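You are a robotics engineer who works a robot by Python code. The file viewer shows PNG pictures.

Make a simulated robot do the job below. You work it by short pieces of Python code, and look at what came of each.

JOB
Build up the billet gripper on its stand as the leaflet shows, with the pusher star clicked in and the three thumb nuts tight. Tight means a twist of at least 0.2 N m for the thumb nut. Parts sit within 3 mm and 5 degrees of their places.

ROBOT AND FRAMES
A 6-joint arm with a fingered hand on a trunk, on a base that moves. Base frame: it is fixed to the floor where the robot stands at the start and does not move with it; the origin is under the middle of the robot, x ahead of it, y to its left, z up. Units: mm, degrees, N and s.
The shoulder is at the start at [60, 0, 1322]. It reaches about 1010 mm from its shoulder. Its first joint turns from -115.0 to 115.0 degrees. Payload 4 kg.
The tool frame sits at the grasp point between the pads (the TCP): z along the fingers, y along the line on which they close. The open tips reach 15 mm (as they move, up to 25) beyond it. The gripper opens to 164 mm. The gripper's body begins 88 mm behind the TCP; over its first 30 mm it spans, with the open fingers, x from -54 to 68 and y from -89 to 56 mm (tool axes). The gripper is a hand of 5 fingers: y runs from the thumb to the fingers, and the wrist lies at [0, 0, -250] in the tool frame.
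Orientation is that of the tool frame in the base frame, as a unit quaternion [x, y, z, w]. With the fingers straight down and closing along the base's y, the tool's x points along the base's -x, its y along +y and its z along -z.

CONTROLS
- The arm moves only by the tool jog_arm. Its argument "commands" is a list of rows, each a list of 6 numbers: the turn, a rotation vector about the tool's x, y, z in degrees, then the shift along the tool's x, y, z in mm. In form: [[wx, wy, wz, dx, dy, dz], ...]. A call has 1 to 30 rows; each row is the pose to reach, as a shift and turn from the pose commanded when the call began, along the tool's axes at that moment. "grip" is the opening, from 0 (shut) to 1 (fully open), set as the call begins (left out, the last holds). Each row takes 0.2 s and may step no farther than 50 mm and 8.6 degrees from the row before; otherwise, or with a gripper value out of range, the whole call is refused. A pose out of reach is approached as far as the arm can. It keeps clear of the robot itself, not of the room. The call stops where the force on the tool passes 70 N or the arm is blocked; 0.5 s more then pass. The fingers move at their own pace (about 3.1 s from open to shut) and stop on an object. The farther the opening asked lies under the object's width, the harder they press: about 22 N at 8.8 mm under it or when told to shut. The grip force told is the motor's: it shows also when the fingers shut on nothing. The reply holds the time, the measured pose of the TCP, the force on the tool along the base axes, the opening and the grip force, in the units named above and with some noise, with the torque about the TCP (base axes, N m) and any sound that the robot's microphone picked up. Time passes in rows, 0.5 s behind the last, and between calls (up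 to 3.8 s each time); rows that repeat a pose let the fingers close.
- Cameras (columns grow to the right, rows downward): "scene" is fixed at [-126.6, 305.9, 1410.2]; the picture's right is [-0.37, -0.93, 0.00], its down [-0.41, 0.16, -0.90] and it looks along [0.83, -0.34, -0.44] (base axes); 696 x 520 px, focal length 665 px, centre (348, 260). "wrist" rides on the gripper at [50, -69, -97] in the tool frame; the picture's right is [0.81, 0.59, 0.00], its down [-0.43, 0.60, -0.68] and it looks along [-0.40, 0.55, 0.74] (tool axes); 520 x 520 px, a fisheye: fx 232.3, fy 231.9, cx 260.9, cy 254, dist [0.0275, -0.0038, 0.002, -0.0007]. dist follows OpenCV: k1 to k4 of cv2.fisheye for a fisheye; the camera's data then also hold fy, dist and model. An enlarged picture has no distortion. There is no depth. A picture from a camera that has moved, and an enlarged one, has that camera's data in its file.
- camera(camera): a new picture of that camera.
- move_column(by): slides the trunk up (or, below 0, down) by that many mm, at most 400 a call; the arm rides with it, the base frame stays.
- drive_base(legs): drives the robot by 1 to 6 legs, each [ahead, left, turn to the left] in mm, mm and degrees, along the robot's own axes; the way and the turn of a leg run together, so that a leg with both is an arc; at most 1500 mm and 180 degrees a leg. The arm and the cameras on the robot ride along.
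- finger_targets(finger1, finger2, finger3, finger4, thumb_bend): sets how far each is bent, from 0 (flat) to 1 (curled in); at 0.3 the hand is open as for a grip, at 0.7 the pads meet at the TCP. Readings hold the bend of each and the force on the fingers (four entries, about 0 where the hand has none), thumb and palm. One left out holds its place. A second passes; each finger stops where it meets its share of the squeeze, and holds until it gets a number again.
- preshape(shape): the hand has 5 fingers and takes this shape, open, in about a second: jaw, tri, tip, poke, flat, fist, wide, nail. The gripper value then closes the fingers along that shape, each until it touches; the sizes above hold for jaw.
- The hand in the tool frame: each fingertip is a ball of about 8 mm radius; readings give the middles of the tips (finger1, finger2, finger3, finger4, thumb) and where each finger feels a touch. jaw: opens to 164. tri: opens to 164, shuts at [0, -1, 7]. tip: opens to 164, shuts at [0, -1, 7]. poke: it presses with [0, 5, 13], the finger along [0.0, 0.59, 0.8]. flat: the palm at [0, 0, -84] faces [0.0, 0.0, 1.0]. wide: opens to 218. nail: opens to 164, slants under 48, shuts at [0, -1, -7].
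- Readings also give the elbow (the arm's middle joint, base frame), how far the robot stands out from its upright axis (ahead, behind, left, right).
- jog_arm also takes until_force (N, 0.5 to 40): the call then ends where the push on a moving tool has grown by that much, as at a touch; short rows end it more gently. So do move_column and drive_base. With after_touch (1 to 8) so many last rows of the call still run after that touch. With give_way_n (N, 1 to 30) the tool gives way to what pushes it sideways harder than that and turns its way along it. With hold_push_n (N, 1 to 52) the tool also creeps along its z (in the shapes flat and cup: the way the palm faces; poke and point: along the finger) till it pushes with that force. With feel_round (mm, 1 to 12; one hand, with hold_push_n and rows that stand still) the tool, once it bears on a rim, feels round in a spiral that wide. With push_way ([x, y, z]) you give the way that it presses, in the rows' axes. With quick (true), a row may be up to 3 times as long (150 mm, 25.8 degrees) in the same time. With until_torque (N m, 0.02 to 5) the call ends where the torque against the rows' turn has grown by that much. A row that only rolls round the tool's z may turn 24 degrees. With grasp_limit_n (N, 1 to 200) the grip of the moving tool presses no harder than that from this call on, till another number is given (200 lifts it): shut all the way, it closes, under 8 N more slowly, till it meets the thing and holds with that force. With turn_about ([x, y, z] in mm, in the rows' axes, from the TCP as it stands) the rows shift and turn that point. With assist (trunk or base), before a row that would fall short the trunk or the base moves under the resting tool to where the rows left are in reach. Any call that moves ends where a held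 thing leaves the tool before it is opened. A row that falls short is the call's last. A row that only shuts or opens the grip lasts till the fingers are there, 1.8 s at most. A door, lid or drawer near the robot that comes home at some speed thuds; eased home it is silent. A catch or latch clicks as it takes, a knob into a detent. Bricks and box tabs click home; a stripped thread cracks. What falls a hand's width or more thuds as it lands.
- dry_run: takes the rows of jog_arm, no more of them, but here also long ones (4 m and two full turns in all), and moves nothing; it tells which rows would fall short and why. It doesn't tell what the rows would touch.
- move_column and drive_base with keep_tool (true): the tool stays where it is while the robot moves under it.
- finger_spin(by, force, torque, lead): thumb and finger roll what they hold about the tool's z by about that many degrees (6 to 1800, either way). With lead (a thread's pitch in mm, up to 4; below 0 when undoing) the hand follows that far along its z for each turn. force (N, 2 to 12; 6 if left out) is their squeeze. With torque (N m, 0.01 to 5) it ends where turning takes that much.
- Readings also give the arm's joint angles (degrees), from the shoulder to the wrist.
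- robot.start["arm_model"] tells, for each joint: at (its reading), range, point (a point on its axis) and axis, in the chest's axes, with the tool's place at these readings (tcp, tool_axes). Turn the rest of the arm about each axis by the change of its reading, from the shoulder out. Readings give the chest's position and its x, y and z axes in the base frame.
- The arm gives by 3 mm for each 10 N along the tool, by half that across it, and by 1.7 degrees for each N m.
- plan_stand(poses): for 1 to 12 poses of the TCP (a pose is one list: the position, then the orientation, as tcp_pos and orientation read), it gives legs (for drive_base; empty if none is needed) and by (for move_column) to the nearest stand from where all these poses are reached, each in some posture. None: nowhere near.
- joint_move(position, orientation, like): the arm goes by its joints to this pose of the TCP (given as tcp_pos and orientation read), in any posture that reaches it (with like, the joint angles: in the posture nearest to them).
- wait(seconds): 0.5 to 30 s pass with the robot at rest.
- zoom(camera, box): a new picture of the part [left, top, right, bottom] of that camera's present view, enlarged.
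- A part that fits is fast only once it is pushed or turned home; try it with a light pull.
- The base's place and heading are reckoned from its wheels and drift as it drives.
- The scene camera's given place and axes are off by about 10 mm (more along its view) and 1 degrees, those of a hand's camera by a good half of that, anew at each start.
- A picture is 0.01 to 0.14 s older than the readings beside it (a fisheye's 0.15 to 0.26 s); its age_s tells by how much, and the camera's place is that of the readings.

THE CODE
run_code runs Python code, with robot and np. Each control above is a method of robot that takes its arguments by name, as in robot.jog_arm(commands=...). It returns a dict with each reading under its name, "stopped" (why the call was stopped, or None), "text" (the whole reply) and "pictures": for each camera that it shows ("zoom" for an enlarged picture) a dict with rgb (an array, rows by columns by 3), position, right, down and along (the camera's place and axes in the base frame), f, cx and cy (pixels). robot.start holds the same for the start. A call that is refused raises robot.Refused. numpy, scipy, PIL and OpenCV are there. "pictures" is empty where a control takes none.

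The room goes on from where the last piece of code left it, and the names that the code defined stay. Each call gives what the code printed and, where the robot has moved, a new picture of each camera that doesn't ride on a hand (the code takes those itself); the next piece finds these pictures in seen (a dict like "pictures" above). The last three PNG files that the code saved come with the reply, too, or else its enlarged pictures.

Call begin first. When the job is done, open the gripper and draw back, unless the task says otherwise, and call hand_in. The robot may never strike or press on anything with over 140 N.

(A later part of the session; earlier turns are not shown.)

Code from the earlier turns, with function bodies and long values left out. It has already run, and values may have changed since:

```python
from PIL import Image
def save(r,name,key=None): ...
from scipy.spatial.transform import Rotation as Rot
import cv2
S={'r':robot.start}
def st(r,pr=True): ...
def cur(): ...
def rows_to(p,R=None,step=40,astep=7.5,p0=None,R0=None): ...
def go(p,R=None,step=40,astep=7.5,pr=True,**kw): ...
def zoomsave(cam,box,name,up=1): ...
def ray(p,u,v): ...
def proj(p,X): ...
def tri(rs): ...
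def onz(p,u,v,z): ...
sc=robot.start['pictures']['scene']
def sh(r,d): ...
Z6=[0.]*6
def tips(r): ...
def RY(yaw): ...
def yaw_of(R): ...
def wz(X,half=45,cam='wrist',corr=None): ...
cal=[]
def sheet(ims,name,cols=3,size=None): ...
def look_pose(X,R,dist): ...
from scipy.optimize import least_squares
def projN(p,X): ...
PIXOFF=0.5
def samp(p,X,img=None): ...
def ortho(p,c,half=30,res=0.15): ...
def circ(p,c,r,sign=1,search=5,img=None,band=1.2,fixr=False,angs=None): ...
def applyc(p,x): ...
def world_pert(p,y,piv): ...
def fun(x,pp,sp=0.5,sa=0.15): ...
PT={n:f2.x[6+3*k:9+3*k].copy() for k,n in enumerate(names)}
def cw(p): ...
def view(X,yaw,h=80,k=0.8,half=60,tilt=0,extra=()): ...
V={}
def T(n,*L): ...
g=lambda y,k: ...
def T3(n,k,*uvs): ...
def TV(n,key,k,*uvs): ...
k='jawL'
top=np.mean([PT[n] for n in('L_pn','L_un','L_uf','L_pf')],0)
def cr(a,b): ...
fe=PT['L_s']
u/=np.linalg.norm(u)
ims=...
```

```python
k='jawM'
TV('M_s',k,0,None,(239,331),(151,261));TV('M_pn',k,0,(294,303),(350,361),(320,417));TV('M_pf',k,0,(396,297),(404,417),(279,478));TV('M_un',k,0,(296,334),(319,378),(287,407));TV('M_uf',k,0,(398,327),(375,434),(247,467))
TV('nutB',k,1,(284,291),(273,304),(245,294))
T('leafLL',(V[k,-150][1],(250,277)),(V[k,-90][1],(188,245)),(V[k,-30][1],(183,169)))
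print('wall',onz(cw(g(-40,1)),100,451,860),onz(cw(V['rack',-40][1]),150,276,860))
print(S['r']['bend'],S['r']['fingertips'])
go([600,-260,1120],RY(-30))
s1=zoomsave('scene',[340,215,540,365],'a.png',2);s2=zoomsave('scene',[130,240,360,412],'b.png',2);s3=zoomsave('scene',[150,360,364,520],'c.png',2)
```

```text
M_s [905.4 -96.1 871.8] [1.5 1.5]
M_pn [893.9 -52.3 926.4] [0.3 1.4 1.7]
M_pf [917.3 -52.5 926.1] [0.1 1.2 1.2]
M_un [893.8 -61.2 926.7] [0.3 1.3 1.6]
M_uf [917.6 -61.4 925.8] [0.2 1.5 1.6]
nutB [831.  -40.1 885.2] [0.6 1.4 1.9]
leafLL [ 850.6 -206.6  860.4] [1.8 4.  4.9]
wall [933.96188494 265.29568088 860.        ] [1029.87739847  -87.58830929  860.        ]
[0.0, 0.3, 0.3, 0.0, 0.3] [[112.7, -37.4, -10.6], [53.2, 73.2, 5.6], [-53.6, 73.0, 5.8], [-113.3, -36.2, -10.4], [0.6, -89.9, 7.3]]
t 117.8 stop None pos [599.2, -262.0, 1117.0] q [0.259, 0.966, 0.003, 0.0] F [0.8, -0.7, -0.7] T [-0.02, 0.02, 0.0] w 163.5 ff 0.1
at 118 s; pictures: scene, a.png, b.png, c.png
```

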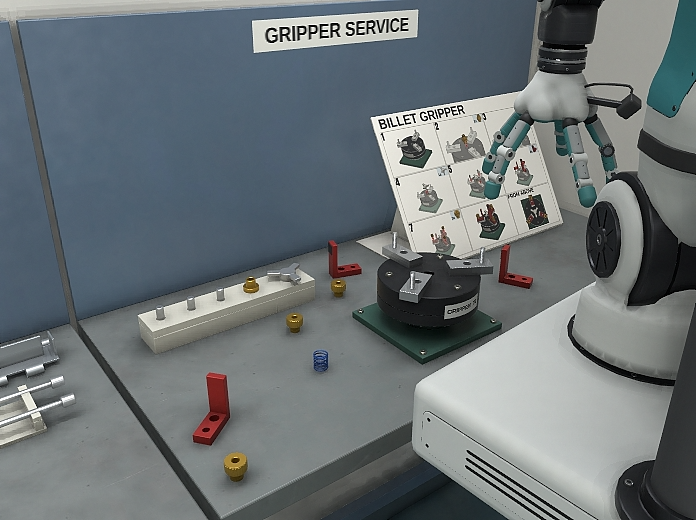

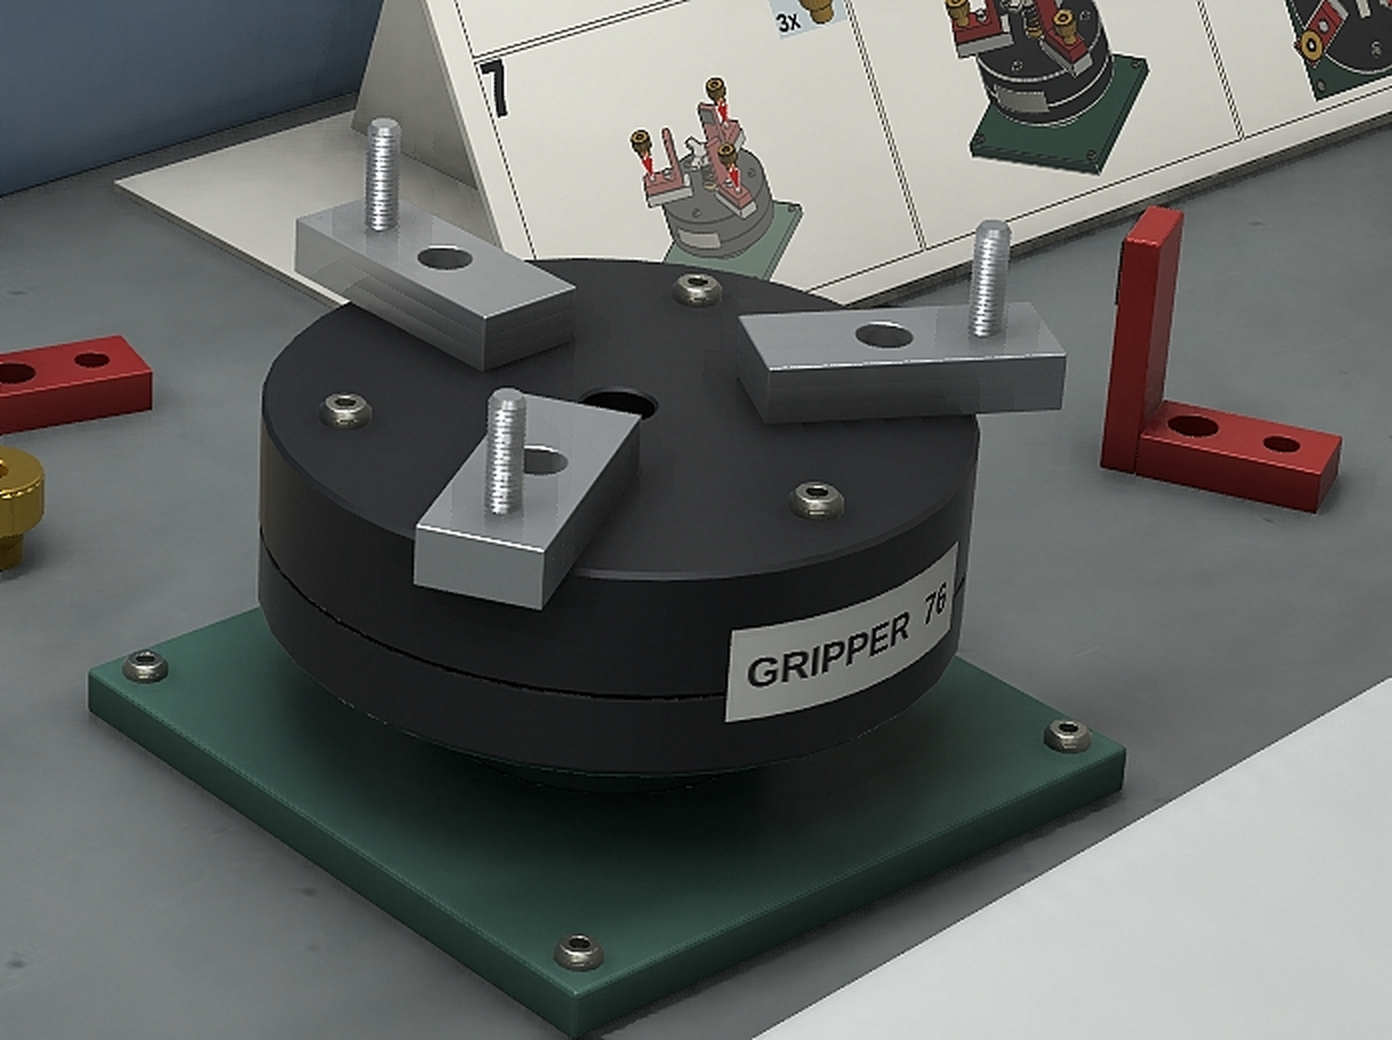

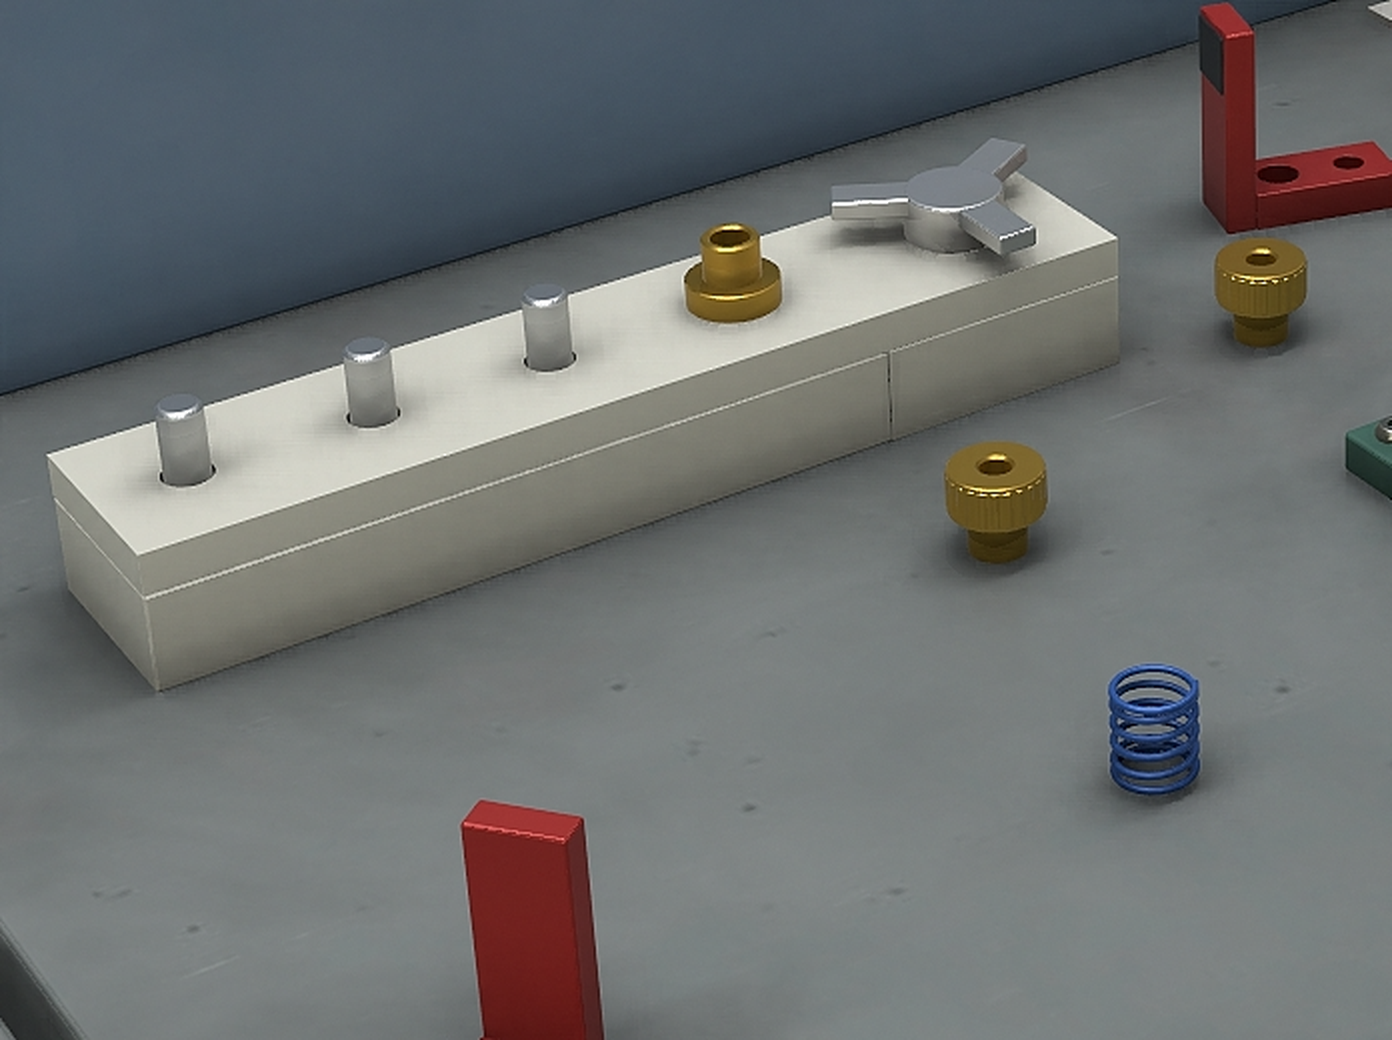

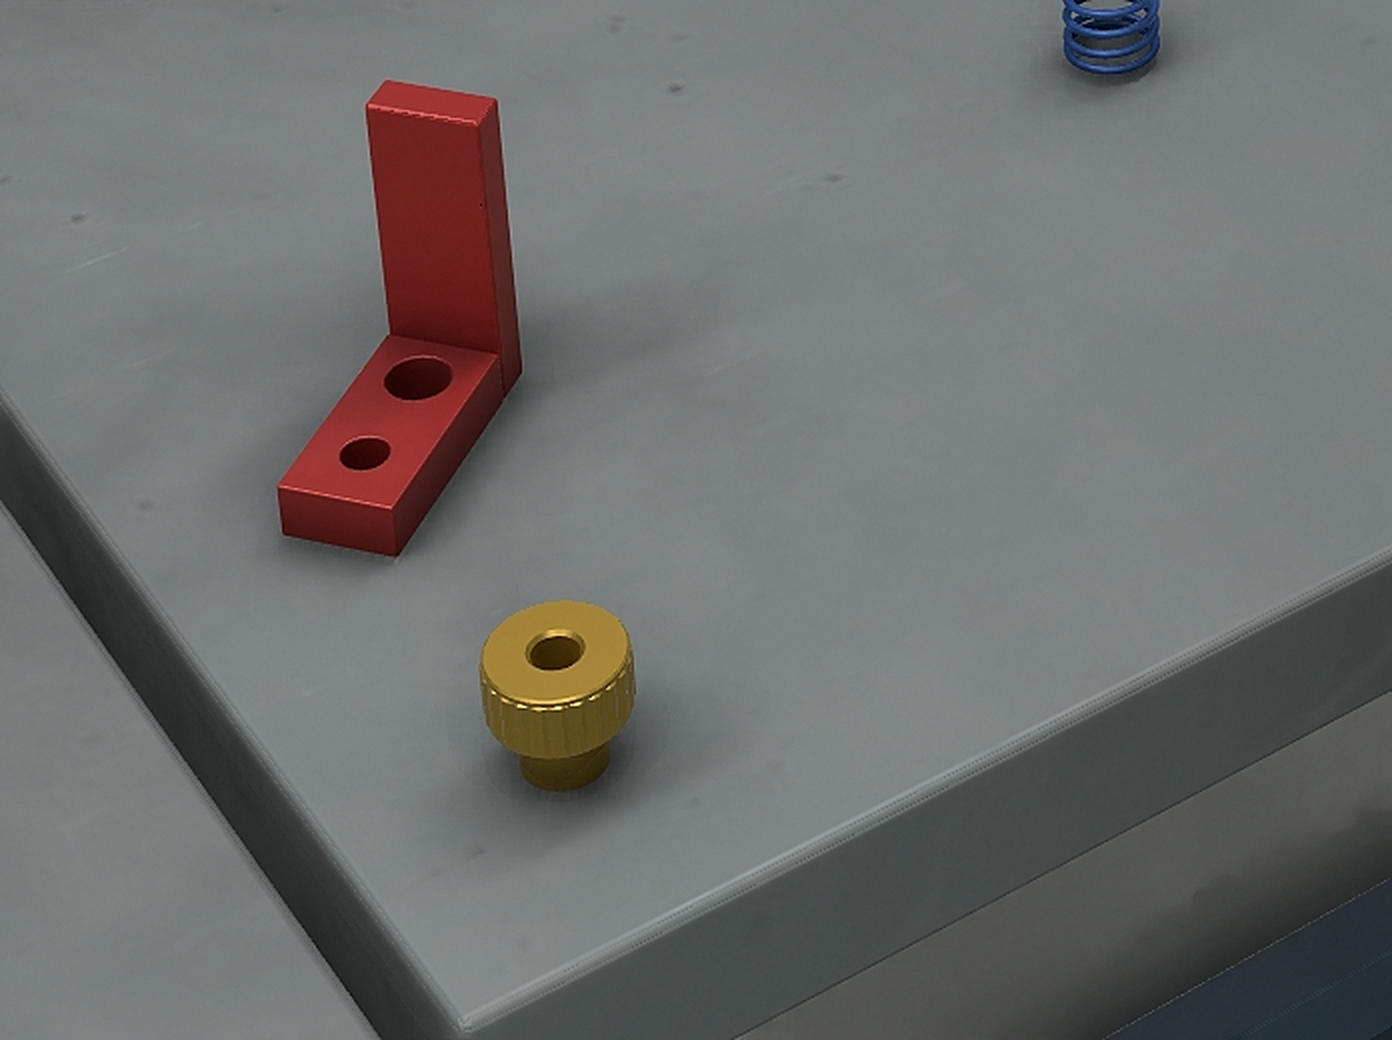

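```python
SO=[(s1,n,uv) for n,uv in dict(A=(445,257),B=(540,461),C=(885,335),O=(621,406),M_s=(92,359)).items()]+\
[(s2,n,uv) for n,uv in dict(d1=(179,403),d2=(367,347),d3=(544,292),bush=(730,236),star=(955,186),nutA=(995,464),nutB=(1261,257),spring=(1153,688),rFL=(140,554),rBL=(48,456),rFR=(1117,238)).items()]+\
[(s3,n,uv) for n,uv in dict(L_s=(365,453),L_b=(418,378),nutC=(556,650),tcorner=(465,1027),L_un=(480,124),L_uf=(366,106)).items()]
fs=least_squares(lambda x:np.ravel([projN(applyc(p,x),PT[n])-np.array(uv)/2 for p,n,uv in SO]),np.zeros(6),loss='soft_l1')
XS=fs.x;print(XS.round(2))
for (p,n,uv),e in zip(SO,fs.fun.reshape(-1,2)): print(n,(e*0.5).round(1),end='; ')
def cs(p): return applyc(p,XS)
def cc(p): return cs(p) if p['rgb'].shape[1]==696 else cw(p)
def zon(p,uv,xy):
    o,d=ray(cc(p),*uv);t=((np.array(xy[:2])-o[:2])@d[:2])/(d[:2]@d[:2]);return o+t*d
print()
ang={'A':15.5,'B':135.5,'C':255.5}
O=PT['O'].copy();O[:2]=np.mean([PT[n][:2] for n in'ABC'],0);print('O',O,PT['O'])
def rad(n,r,z=0): a=np.radians(ang[n]);return np.array([O[0]+r*np.cos(a),O[1]+r*np.sin(a),z])
for n,uv,ub in (('A',(384,123),(381,225)),('B',(508,395),(505,510)),('C',(993,226),(987,332))):
    b_=onz(cs(s1),ub[0]/2,ub[1]/2,965);print(n,'stud top',zon(s1,np.array(uv)/2,rad(n,83)).round(1),'base',b_.round(1),np.linalg.norm((b_-O)[:2]).round(1),(PT[n]-rad(n,60.3)).round(2))
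for uv in [(1281,444),(1192,425)]: print('jawR',onz(cs(s1),uv[0]/2,uv[1]/2,872).round(1))
print('jawR top',onz(cs(s1),1154/2,225/2,926).round(1))
print('leaf base corner',onz(cs(s1),115/2,182/2,862).round(1),'LR',onz(cs(sc),564,222,862).round(1))
def diam(p,w_,X): return w_*((X-cc(p)['position'])@cc(p)['along'])/p['f']
print('dowel',diam(s2,49/2,PT['d2']),'bush top',diam(s2,60/2,PT['bush']),'flange',diam(s2,97/2,PT['bush']),'hub',diam(s2,96/2,PT['star']),'nut',diam(s2,103/2,PT['nutA']),'neck',diam(s2,60/2,PT['nutA']),'spring',diam(s2,92/2,PT['spring']),'stud',diam(s1,34/2,rad('C',83,980)),'body',diam(s1,719/2,O))
print('flange top',zon(s2,(732/2,280/2),PT['bush']),'nut knurl low',zon(s2,(997/2,508/2),PT['nutA']))
```

```text
[-5.62 -3.82 -2.34  0.36 -0.72 -0.69]
A [-0.2 -0.3]; B [-0.8  0.2]; C [0.2 0.3]; O [-0.9  0.2]; M_s [ 0.4 -0.2]; d1 [-1.   0.9]; d2 [-0.1  0.3]; d3 [0.2 0.7]; bush [ 0.2 -0.6]; star [-0.1  0.6]; nutA [ 0.1 -0.3]; nutB [0.3 0. ]; spring [0.5 0.1]; rFL [-1.4  0.3]; rBL [-0.8 -1. ]; rFR [ 1.  -0.9]; L_s [0.2 0.2]; L_b [ 0.6 -0.2]; nutC [-0.   1.1]; tcorner [-0.2 -0.4]; L_un [-0.2 -0.1]; L_uf [ 0.6 -0.8]; 
O [ 692.98283343 -138.79792207  949.98111409] [ 693.1858948  -138.74229477  949.98111409]
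A stud top [ 773.1 -116.2  990.4] base [ 771.6 -115.7  965. ] 81.9 [1.1000e-01 5.0000e-02 9.6474e+02]
B stud top [633.8 -80.5 990.9] base [632.1 -80.3 965. ] 84.4 [-1.2000e-01  7.0000e-02  9.6473e+02]
C stud top [ 672.4 -218.9  990.8] base [ 671.3 -219.5  965. ] 83.5 [ 1.0000e-02 -1.2000e-01  9.6472e+02]
jawR [ 751.6 -365.6  872. ]
jawR [ 768.9 -350.1  872. ]
jawR top [ 780.5 -339.2  926. ]
leaf base corner [1032.2 -152.5  862. ] LR [ 971.1 -620.2  862. ]
dowel 12.513120894188198 bush top 16.16271772963123 flange 26.129726996237153 hub 26.861344798857544 nut 26.753854041825036 neck 15.584769344752448 spring 21.740802721893154 stud 7.6018237341052055 body 161.4357527706867
flange top [831.29346378 112.76963261 905.62719435] nut knurl low [748.38477862  64.09878056 870.41082551]
at 118 s; pictures: none, as the robot has not moved
```

```python
o,d=ray(cs(sc),371.5,117);n_=np.array([-np.sin(np.radians(16)),np.cos(np.radians(16)),0]);t=((PT['leafLL']-o)@n_)/(d@n_);print('leaf TL',o+t*d)
go([540,100,1130],RY(-17))
r=st(robot.jog_arm(commands=[Z6]*2,grip=26/164));print(tips(r))
h1,_=wz(np.array(r['tcp_pos'])+[0,0,55],half=130,cam='scene',corr=cs);h1['tips']=r['fingertips']
Image.fromarray(h1['rgb']).resize((1392,1040),Image.LANCZOS).save('a.png')
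r=go([540,100,1130],RY(-107))
h2,_=wz(np.array(r['tcp_pos'])+[0,0,55],half=130,cam='scene',corr=cs);h2['tips']=r['fingertips']
Image.fromarray(h2['rgb']).resize((1392,1040),Image.LANCZOS).save('b.png');print(tips(r))
```

```text
leaf TL [ 995.2301922 -165.1297347 1125.2863838]
t 119.0 stop None pos [577.3, -115.1, 1120.1] q [0.214, 0.977, -0.005, 0.001] F [-0.2, 0.4, 0.0] T [-0.01, 0.0, 0.01] w 163.5 ff 0.0
t 122.7 stop None pos [577.4, -115.6, 1120.0] q [0.214, 0.977, -0.001, 0.0] F [-0.7, 0.5, -0.3] T [0.02, -0.01, 0.01] w 25.0 ff 0.1
{'grip_width': 25.0, 'bend': [0.0, 0.64, 0.64, 0.06, 0.64], 'fingertips': [[112.1, -36.2, -9.9], [12.1, 17.2, 7.3], [-11.3, 15.9, 7.0], [-108.9, -35.3, -7.7], [-0.2, -21.2, 6.4]]}
t 125.6 stop None pos [539.1, 101.2, 1131.9] q [0.803, 0.596, 0.0, 0.0] F [0.5, 0.7, 0.0] T [0.02, 0.03, -0.02] w 25.5 ff 0.0
{'grip_width': 25.5, 'bend': [0.0, 0.64, 0.64, 0.07, 0.64], 'fingertips': [[112.7, -37.1, -10.4], [12.1, 17.2, 7.3], [-11.6, 17.0, 7.2], [-108.7, -35.5, -7.7], [0.1, -20.8, 6.2]]}
at 126 s; pictures: scene, a.png, b.png
```

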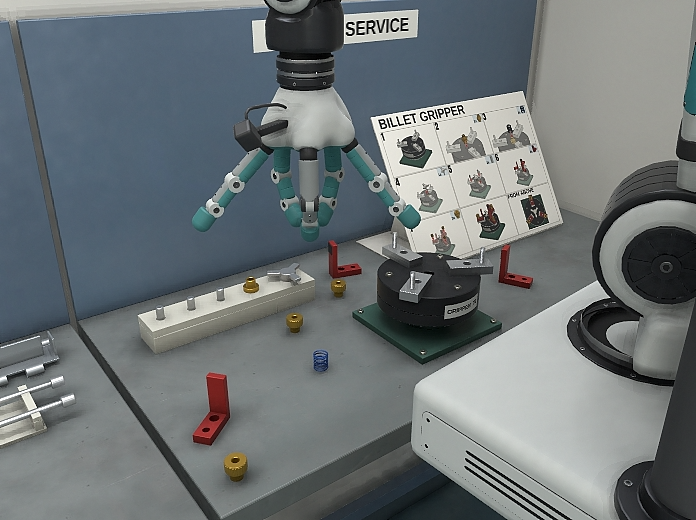

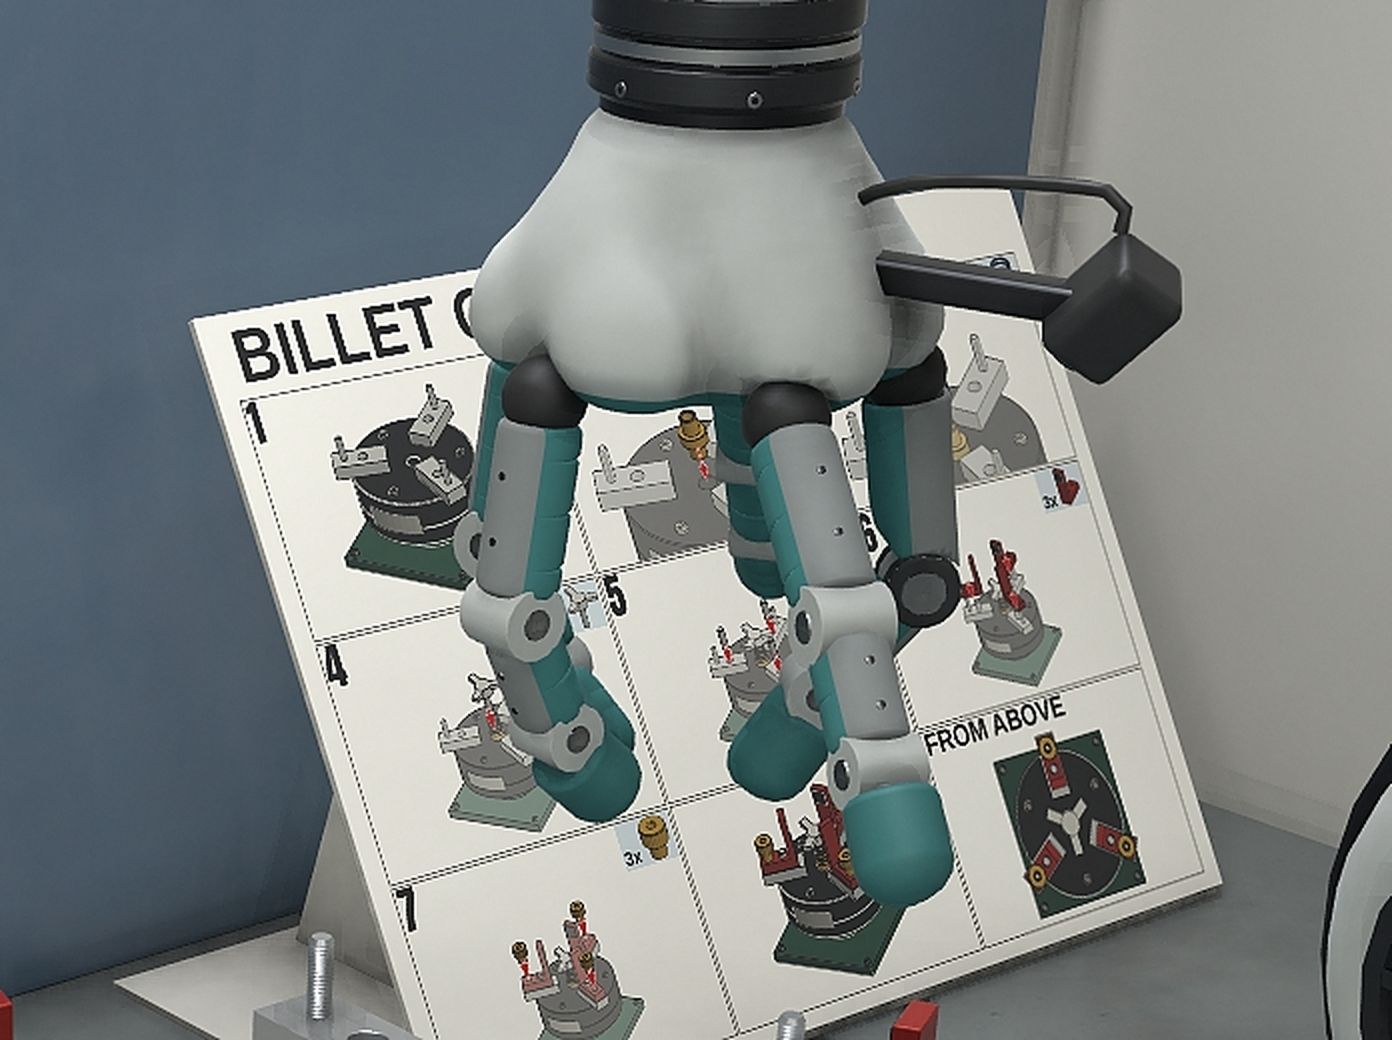

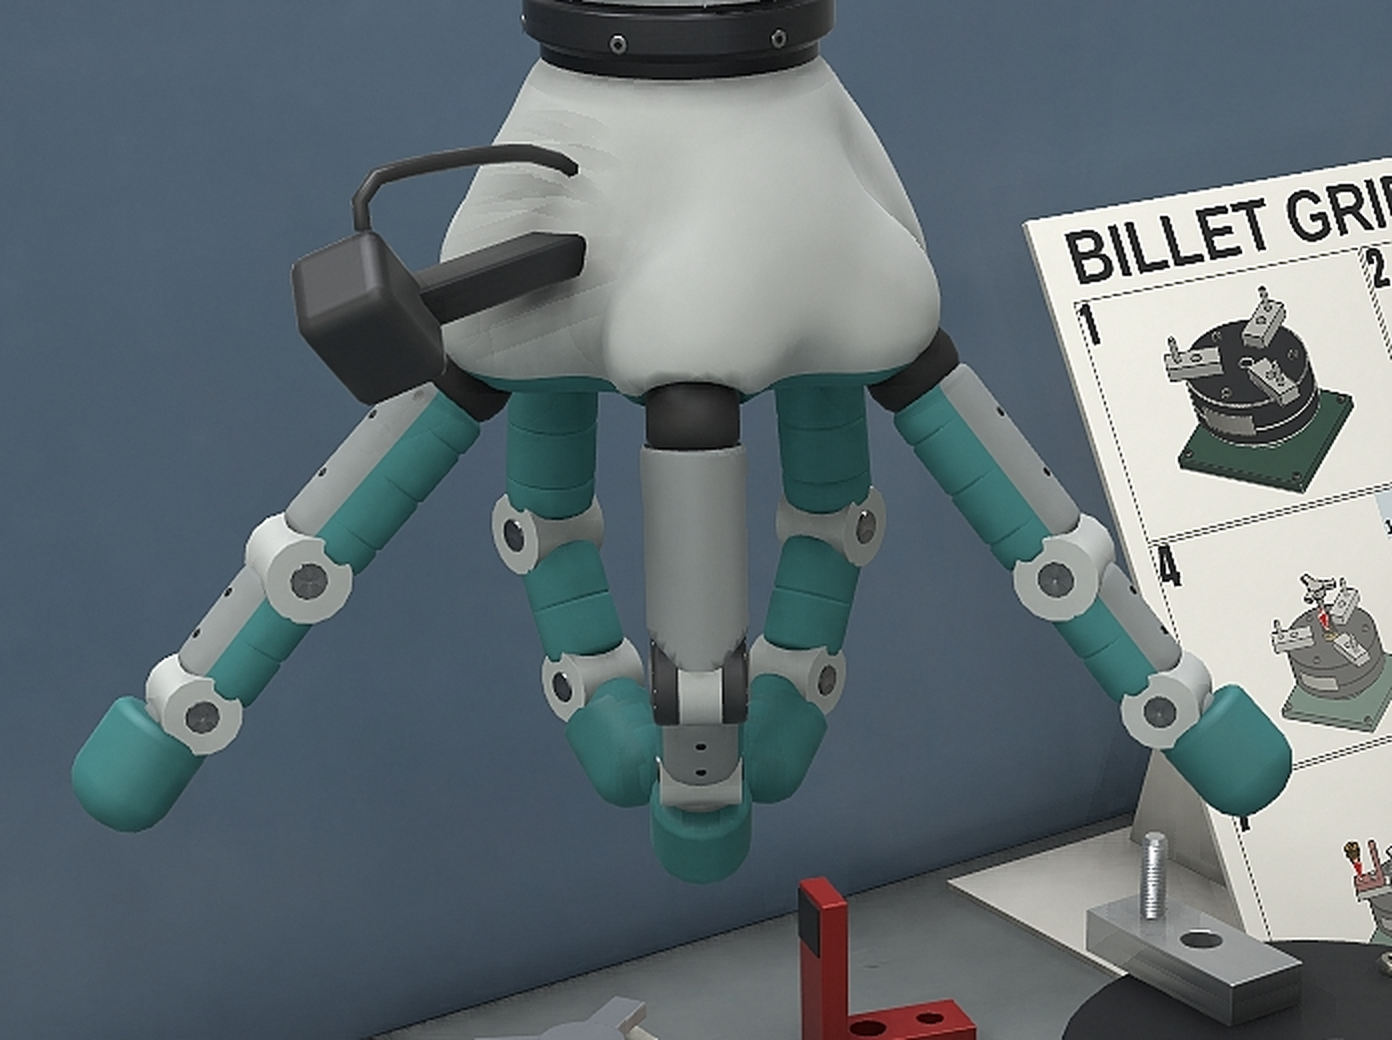

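```python
def tool_ray(p,uv):
    o,d=ray(cc(p),*uv);R=Rot.from_quat(p['q']);return R.inv().apply(o-p['tcp']),R.inv().apply(d)
def fin(p,uv,head,side):
    e=np.array([np.cos(np.radians(head)),np.sin(np.radians(head)),0]);n=np.array([-e[1],e[0],0])
    o,d=tool_ray(p,np.array(uv)/2);s=side*np.sign(o@n);t=(s-o@n)/(d@n);X=o+t*d;return np.array([X@e,X[2]]).round(1)
print('thumb knuckle',fin(h1,(925,590),-90,10),'thumb tip',fin(h1,(775,755),-90,0),'base',fin(h1,(908,378),-90,0))
print('f2',fin(h1,(545,395),54,0),fin(h1,(537,625),54,9),fin(h1,(578,740),54,8),fin(h1,(603,783),54,0))
print('f1',fin(h2,(470,385),-18,0),fin(h2,(310,580),-18,9),fin(h2,(202,717),-18,8),fin(h2,(125,785),-18,0))
print('f4',fin(h2,(912,370),198,0),fin(h2,(1055,580),198,9),fin(h2,(1160,712),198,8),fin(h2,(1240,768),198,0))
print('tipw',diam(h2,100/2,np.array(h2['tcp'])),'knuckle dia',diam(h2,88/2,np.array(h2['tcp'])))
print(robot.dry_run(commands=rows_to([599,-262,1117],RY(-30)))['text'])
print(S['r']['text'])
```

```text
thumb knuckle [ 53.  -42.6] thumb tip [23.6  2.6] base [ 45.7 -89.7]
f2 [ 47.8 -91.3] [ 53.5 -41.2] [ 38.1 -10.3] [22.5  6. ]
f1 [ 46.4 -88.2] [ 82.7 -55.4] [105.7 -29.8] [120.5 -14.6]
f4 [ 45.  -89.8] [ 76.6 -51.9] [ 98.5 -25.7] [114.  -12.1]
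tipw 21.1270884152431 knuckle dia 18.59183780541393
every row is in reach
fingertips at the last pose, as now bent (base frame): [[483.0, -238.0, 1127.0], [597.0, -243.0, 1109.0], [618.0, -255.0, 1109.0], [675.0, -349.0, 1123.0], [588.0, -281.0, 1109.0]]
clock: 125.6
tcp_pos: [539.1, 101.2, 1131.9]
orientation: [0.803, 0.596, 0.0, 0.0]
force: [0.5, 0.7, 0.0]
ft_torque: [0.02, 0.03, -0.02]
grip_width: 25.5
finger_force: 0.0
shape: tip
bend: [0.0, 0.64, 0.64, 0.07, 0.64]
finger forces: [0.0, 0.0, 0.0, 0.0, 0.1, 0.0]
fingertips: [[112.7, -37.1, -10.4], [12.1, 17.2, 7.3], [-11.6, 17.0, 7.2], [-108.7, -35.5, -7.7], [0.1, -20.8, 6.2]]
joint angles: [-22.7, -8.7, 0.0, 125.7, 0.0, 62.9, 59.7]
elbow: [262.4, -158.3, 1530.6]
joints allow a turn about the tool's z of: [110.0, -230.0]
trunk travel left (down, up): [-705.0, 285.0]
robot x, y, heading: [217.3, -169.5, 20.1]
stands out: [460.0, 352.0, 308.0, 320.0]
chest position: [216.4, -167.2, 1178.0]
chest axes: [[0.9386, 0.3449, -0.0004], [-0.3449, 0.9386, -0.0011], [0.0, 0.0011, 1.0]]
at 126 s; pictures: scene
```

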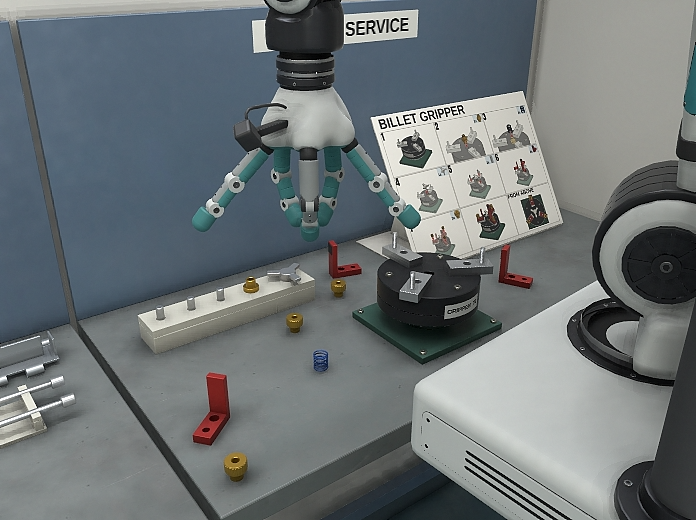

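```python
def hand_model(w,splay=True):
    S_=[]
    def fing(head,pts,rad_):
        e=np.array([np.cos(np.radians(head)),np.sin(np.radians(head)),0])
        P=[e*a+[0,0,b] for a,b in pts]
        for k in range(len(P)-1):
            for t in np.linspace(0,1,6)[:-1]: S_.append((*(P[k]*(1-t)+P[k+1]*t),rad_[k]*(1-t)+rad_[k+1]*t))
        S_.append((*P[-1],rad_[-1]))
    rho=8+w/2;f=(rho-21)/69
    for h in(-90,54,126): fing(h,[(46,-89),(53+19*f,-42-5*f),(38+48*f,-11-5*f),(rho,6.5)],[11,12,11,8.5])
    for h in(-18,198): fing(h,[(46,-89),(81,-55),(104,-29),(118,-10)],[11,12,12,11])
    S_+=[(0,0,-115,0.1),(56,-78,-108,26),(0,0,-170,45),(0,0,-230,55)]+[(42*np.cos(a),42*np.sin(a),-102,18) for a in np.radians([-90,-18,54,126,198])]
    return np.array(S_)
def sd_box(c,yaw,hs,Rm=None):
    M=(Rot.from_euler('z',yaw,degrees=True) if Rm is None else Rm).as_matrix();c=np.array(c,float);hs=np.array(hs,float)
    def f(P):
        q=np.abs((P-c)@M)-hs;return np.linalg.norm(np.maximum(q,0),axis=1)+np.minimum(q.max(1),0)
    return f
def sd_cyl(xy,r,z0,z1):
    xy=np.array(xy[:2],float)
    def f(P):
        q=np.stack([np.linalg.norm(P[:,:2]-xy,axis=1)-r,np.abs(P[:,2]-(z0+z1)/2)-(z1-z0)/2],1);return np.linalg.norm(np.maximum(q,0),axis=1)+np.minimum(q.max(1),0)
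    return f
def U(a): return np.array([np.cos(np.radians(a)),np.sin(np.radians(a)),0])
def sd_jaw(xy,a,z0):
    c=np.array([xy[0],xy[1],z0]);f1=sd_box(c+[0,0,33],a,[4.5,11.6,33]);f2_=sd_box(c+U(a)*28+[0,0,6],a,[24,11.6,6])
    return lambda P:np.minimum(f1(P),f2_(P))
OB={}
OB['wall']=lambda P:(np.array([930,265,0])-P)@U(15.3)
OB['table']=lambda P:P[:,2]-860
LL=PT['leafLL'];TL=np.array([995,-165,1125.]);e1=U(16-90);e2=(TL-LL)/np.linalg.norm(TL-LL);e2-=e1*(e1@e2);e3=np.cross(e1,e2)
OB['leaflet']=sd_box((LL+TL)/2+e1*215-e3*30*np.sign(e3[2]),0,[218,155,32],Rot.from_matrix(np.stack([e1,e2,e3],1)))
OB['body']=sd_cyl(O,81,860,950);OB['plate']=sd_box([O[0],O[1],866],15.5,[88,88,8])
for n in'ABC':
    OB['slider'+n]=sd_box(rad(n,63,957.5),ang[n],[36,15,7.5]);OB['stud'+n]=sd_cyl(rad(n,83),4,965,991)
OB['rack']=sd_box([*((PT['rBL']+PT['rFR'])/2)[:2],880],15.5,[30,144,20])
for n in('d1','d2','d3'): OB[n]=sd_cyl(PT[n],6,900,918.5)
OB['bush']=sd_cyl(PT['bush'],9,900,920);OB['star']=sd_cyl(PT['star'],35,900,912.5);OB['spring']=sd_cyl(PT['spring'],11,860,885)
for n in('nutA','nutB','nutC'): OB[n]=sd_cyl(PT[n],13,860,885)
OB['jawL']=sd_jaw((574.6,216.7),143.6,860);OB['jawM']=sd_jaw((905.6,-56.9),-90.3,860);OB['jawR']=sd_jaw((780.5,-339.2),-138,860)
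OB['chest']=sd_box([216.5,-168,1010],20.1,[145,215,70])
def clear(p,R,w,ign=(),extra=None,top=3):
    H=hand_model(w)
    if extra is not None: H=np.vstack([H,extra])
    P=R.apply(H[:,:3])+p
    d=sorted((round(float((f(P)-H[:,3]).min()),1),n) for n,f in OB.items() if n not in ign)
    return d[:top]
S['extra']=None
def go(p,R=None,step=40,astep=7.5,pr=True,ign=(),margin=4,rep=0,**kw):
    p0,R0_=cur();R=R0_ if R is None else R
    rows=rows_to(p,R,step,astep);assert len(rows)<=30-rep,len(rows)
    w_=S['r']['grip_width'];ws=[w_]+([kw['grip']*164] if 'grip' in kw else [])
    c0=min(clear(p0,R0_,x,ign,S['extra'])[0][0] for x in ws)
    last=np.array(rows[-1])
    for t in np.linspace(0,1,3*len(rows)+2)[1:]:
        for x in ws:
            c=clear(p0+R0_.apply(last[3:]*t),R0_*Rot.from_rotvec(last[:3]*t,degrees=True),x,ign,S['extra'])
            if c[0][0]<min(margin,c0-0.5): raise RuntimeError(f'clearance {c} at t={t:.2f}')
    r=st(robot.jog_arm(commands=rows+[rows[-1]]*rep,**kw),pr)
    if r['stopped'] or np.linalg.norm(np.array(r['tcp_pos'])-p)>5:
        print('!!',r['text'])
        if not any(k in kw for k in('until_force','hold_push_n','give_way_n','until_torque')): raise RuntimeError('short')
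    return r
for yaw in range(-180,91,15):
    print(yaw,clear(np.array([*PT['bush'][:2],921.5]),RY(yaw),32,['bush'],top=2),clear(np.array([*O[:2],971.5]),RY(yaw),28,top=3))
```

```text
-180 [(3.4, 'star'), (6.5, 'rack')] [(-4.1, 'sliderC'), (1.4, 'sliderB'), (6.5, 'body')]
-165 [(5.8, 'd3'), (6.5, 'rack')] [(-5.0, 'sliderC'), (-2.8, 'sliderB'), (5.0, 'sliderA')]
-150 [(3.8, 'star'), (6.5, 'rack')] [(-5.0, 'sliderC'), (-4.6, 'sliderB'), (-0.7, 'sliderA')]
-135 [(1.8, 'star'), (6.5, 'rack')] [(-5.1, 'sliderB'), (-3.9, 'sliderC'), (-3.7, 'sliderA')]
-120 [(1.8, 'star'), (6.5, 'rack')] [(-5.0, 'sliderA'), (-4.7, 'sliderB'), (-1.0, 'sliderC')]
-105 [(4.0, 'star'), (6.5, 'rack')] [(-5.1, 'sliderA'), (-2.9, 'sliderB'), (4.5, 'sliderC')]
-90 [(4.0, 'd2'), (6.5, 'rack')] [(-4.2, 'sliderA'), (1.0, 'sliderB'), (6.5, 'body')]
-75 [(6.5, 'rack'), (15.3, 'star')] [(-1.7, 'sliderA'), (6.5, 'body'), (7.1, 'sliderB')]
-60 [(6.5, 'rack'), (11.8, 'star')] [(-4.1, 'sliderA'), (1.4, 'sliderC'), (6.5, 'body')]
-45 [(6.5, 'rack'), (12.6, 'd3')] [(-5.0, 'sliderA'), (-2.8, 'sliderC'), (5.0, 'sliderB')]
-30 [(6.5, 'rack'), (7.0, 'd3')] [(-5.0, 'sliderA'), (-4.6, 'sliderC'), (-0.7, 'sliderB')]
-15 [(6.2, 'd3'), (6.3, 'star')] [(-5.1, 'sliderC'), (-3.9, 'sliderA'), (-3.7, 'sliderB')]
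0 [(2.7, 'star'), (6.5, 'rack')] [(-5.0, 'sliderB'), (-4.7, 'sliderC'), (-1.0, 'sliderA')]
15 [(1.6, 'star'), (6.5, 'rack')] [(-5.1, 'sliderB'), (-2.9, 'sliderC'), (4.5, 'sliderA')]
30 [(2.4, 'star'), (6.5, 'rack')] [(-4.2, 'sliderB'), (1.0, 'sliderC'), (6.5, 'body')]
45 [(5.6, 'star'), (6.4, 'd3')] [(-1.7, 'sliderB'), (6.5, 'body'), (7.1, 'sliderC')]
60 [(6.5, 'rack'), (6.7, 'd3')] [(-4.1, 'sliderB'), (1.4, 'sliderA'), (6.5, 'body')]
75 [(6.5, 'rack'), (12.2, 'd3')] [(-5.0, 'sliderB'), (-2.8, 'sliderA'), (5.0, 'sliderC')]
90 [(6.5, 'rack'), (11.6, 'star')] [(-5.0, 'sliderB'), (-4.6, 'sliderA'), (-0.7, 'sliderC')]
at 126 s; pictures: none, as the robot has not moved
```

```python
def orthoR(p,c,a,hx,hy,res=0.15):
    gx=np.arange(-hx,hx,res);gy=np.arange(-hy,hy,res)
    X=np.array(c,float)+gx[None,:,None]*U(a)+gy[:,None,None]*U(a-90)
    uv=(projN(p,X)-PIXOFF).astype(np.float32)
    im=cv2.remap(p['rgb'],uv[...,0],uv[...,1],cv2.INTER_CUBIC).copy()
    return im
def grid(im,hx,hy,res,step=10):
    for x in np.arange(-(hx//step)*step,hx,step): cv2.line(im,(int((x+hx)/res),0),(int((x+hx)/res),im.shape[0]),(0,255,0) if x==0 else (0,120,255),1)
    for y in np.arange(-(hy//step)*step,hy,step): cv2.line(im,(0,int((y+hy)/res)),(im.shape[1],int((y+hy)/res)),(0,255,0) if y==0 else (0,120,255),1)
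    return im
ims=[]
for i,n in((7,'A'),(8,'B'),(11,'C')):
    ims.append(grid(orthoR(cw(cal[i][0]),rad(n,60.3,964.7),ang[n],50,22,0.1),50,22,0.1))
sheet(ims,'a.png',1)
```

```text
at 126 s; pictures: a.png
```

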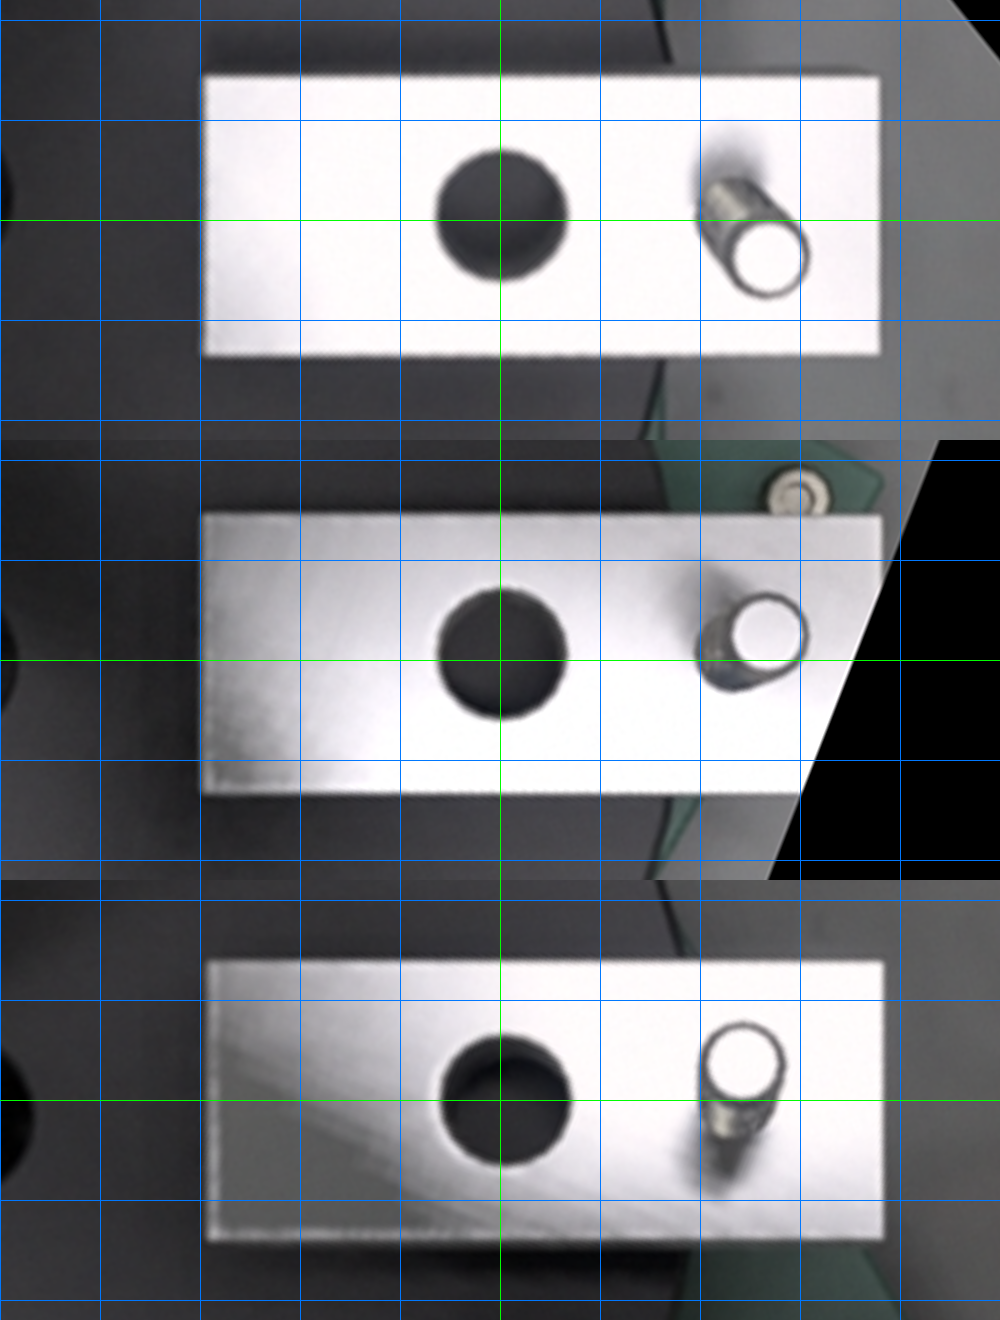

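```python
for n in'ABC': OB['slider'+n]=sd_box(rad(n,64.3,957.4),ang[n],[34,14,7.4])
def drawc(p,c,r,col=(0,255,0),im=None,up=2,n=48):
    im=cv2.resize(p['rgb'],None,fx=up,fy=up,interpolation=cv2.INTER_CUBIC) if im is None else im
    an=np.linspace(0,2*np.pi,n);X=np.array(c,float)+r*np.stack([np.cos(an),np.sin(an),0*an],1)
    for q in projN(cc(p),X)*up: cv2.circle(im,(int(q[0]),int(q[1])),1,col,-1)
    return im
def snap(X,half=44):
    base={'position':None}
    return wz(X,half=half,corr=cw)[0]
SC0=seen['scene']
def ssnap(X,half=58):
    u,v=proj(cs(SC0),X);hy=half*520/696
    u=min(max(u,half),696-half);v=min(max(v,hy),520-hy)
    p=robot.zoom(camera='scene',box=[int(round(u-half)),int(round(v-hy)),int(round(u+half)),int(round(v+hy))])['pictures']['zoom']
    p['tcp']=S['r']['tcp_pos'];p['q']=S['r']['orientation'];return p
def sv(im,name): Image.fromarray(im).save(name)
def up2(p,k=2): return cv2.resize(p['rgb'],None,fx=k,fy=k,interpolation=cv2.INTER_CUBIC)
YB=-74.5
go([780,110,1020],RY(YB),grip=34/164)
r=go([*PT['bush'][:2],950],RY(YB),step=25,rep=1)
a=snap([*PT['bush'][:2],920]);c,rr,e=circ(cw(a),[*PT['bush'][:2],920],5.2,sign=1,search=3);print(c,rr,e,tips(r))
im=drawc(a,[*PT['bush'][:2],920],8);drawc(a,c,rr,(255,0,0),im);sv(im,'a.png')
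b=ssnap([*PT['bush'][:2],925]);sv(up2(b,1.5),'b.png')
```

```text
t 127.5 stop None pos [781.0, 109.1, 1021.2] q [0.608, 0.794, 0.003, -0.001] F [0.2, -0.5, 1.2] T [0.03, 0.02, 0.06] w 33.2 ff 0.0
t 129.6 stop None pos [830.5, 112.2, 950.3] q [0.604, 0.797, -0.001, -0.002] F [-0.7, 0.9, -0.8] T [0.01, -0.01, 0.0] w 33.2 ff 0.0
[831.61508551 111.89608007 920.        ] 5.7190678837304025 0.10846381344781708 {'grip_width': 33.2, 'bend': [0.0, 0.62, 0.62, 0.0, 0.62], 'fingertips': [[112.7, -37.1, -10.4], [14.8, 20.1, 7.5], [-13.4, 20.0, 7.4], [-111.9, -37.0, -11.1], [-0.4, -25.2, 6.6]]}
at 130 s; pictures: scene, a.png, b.png
```

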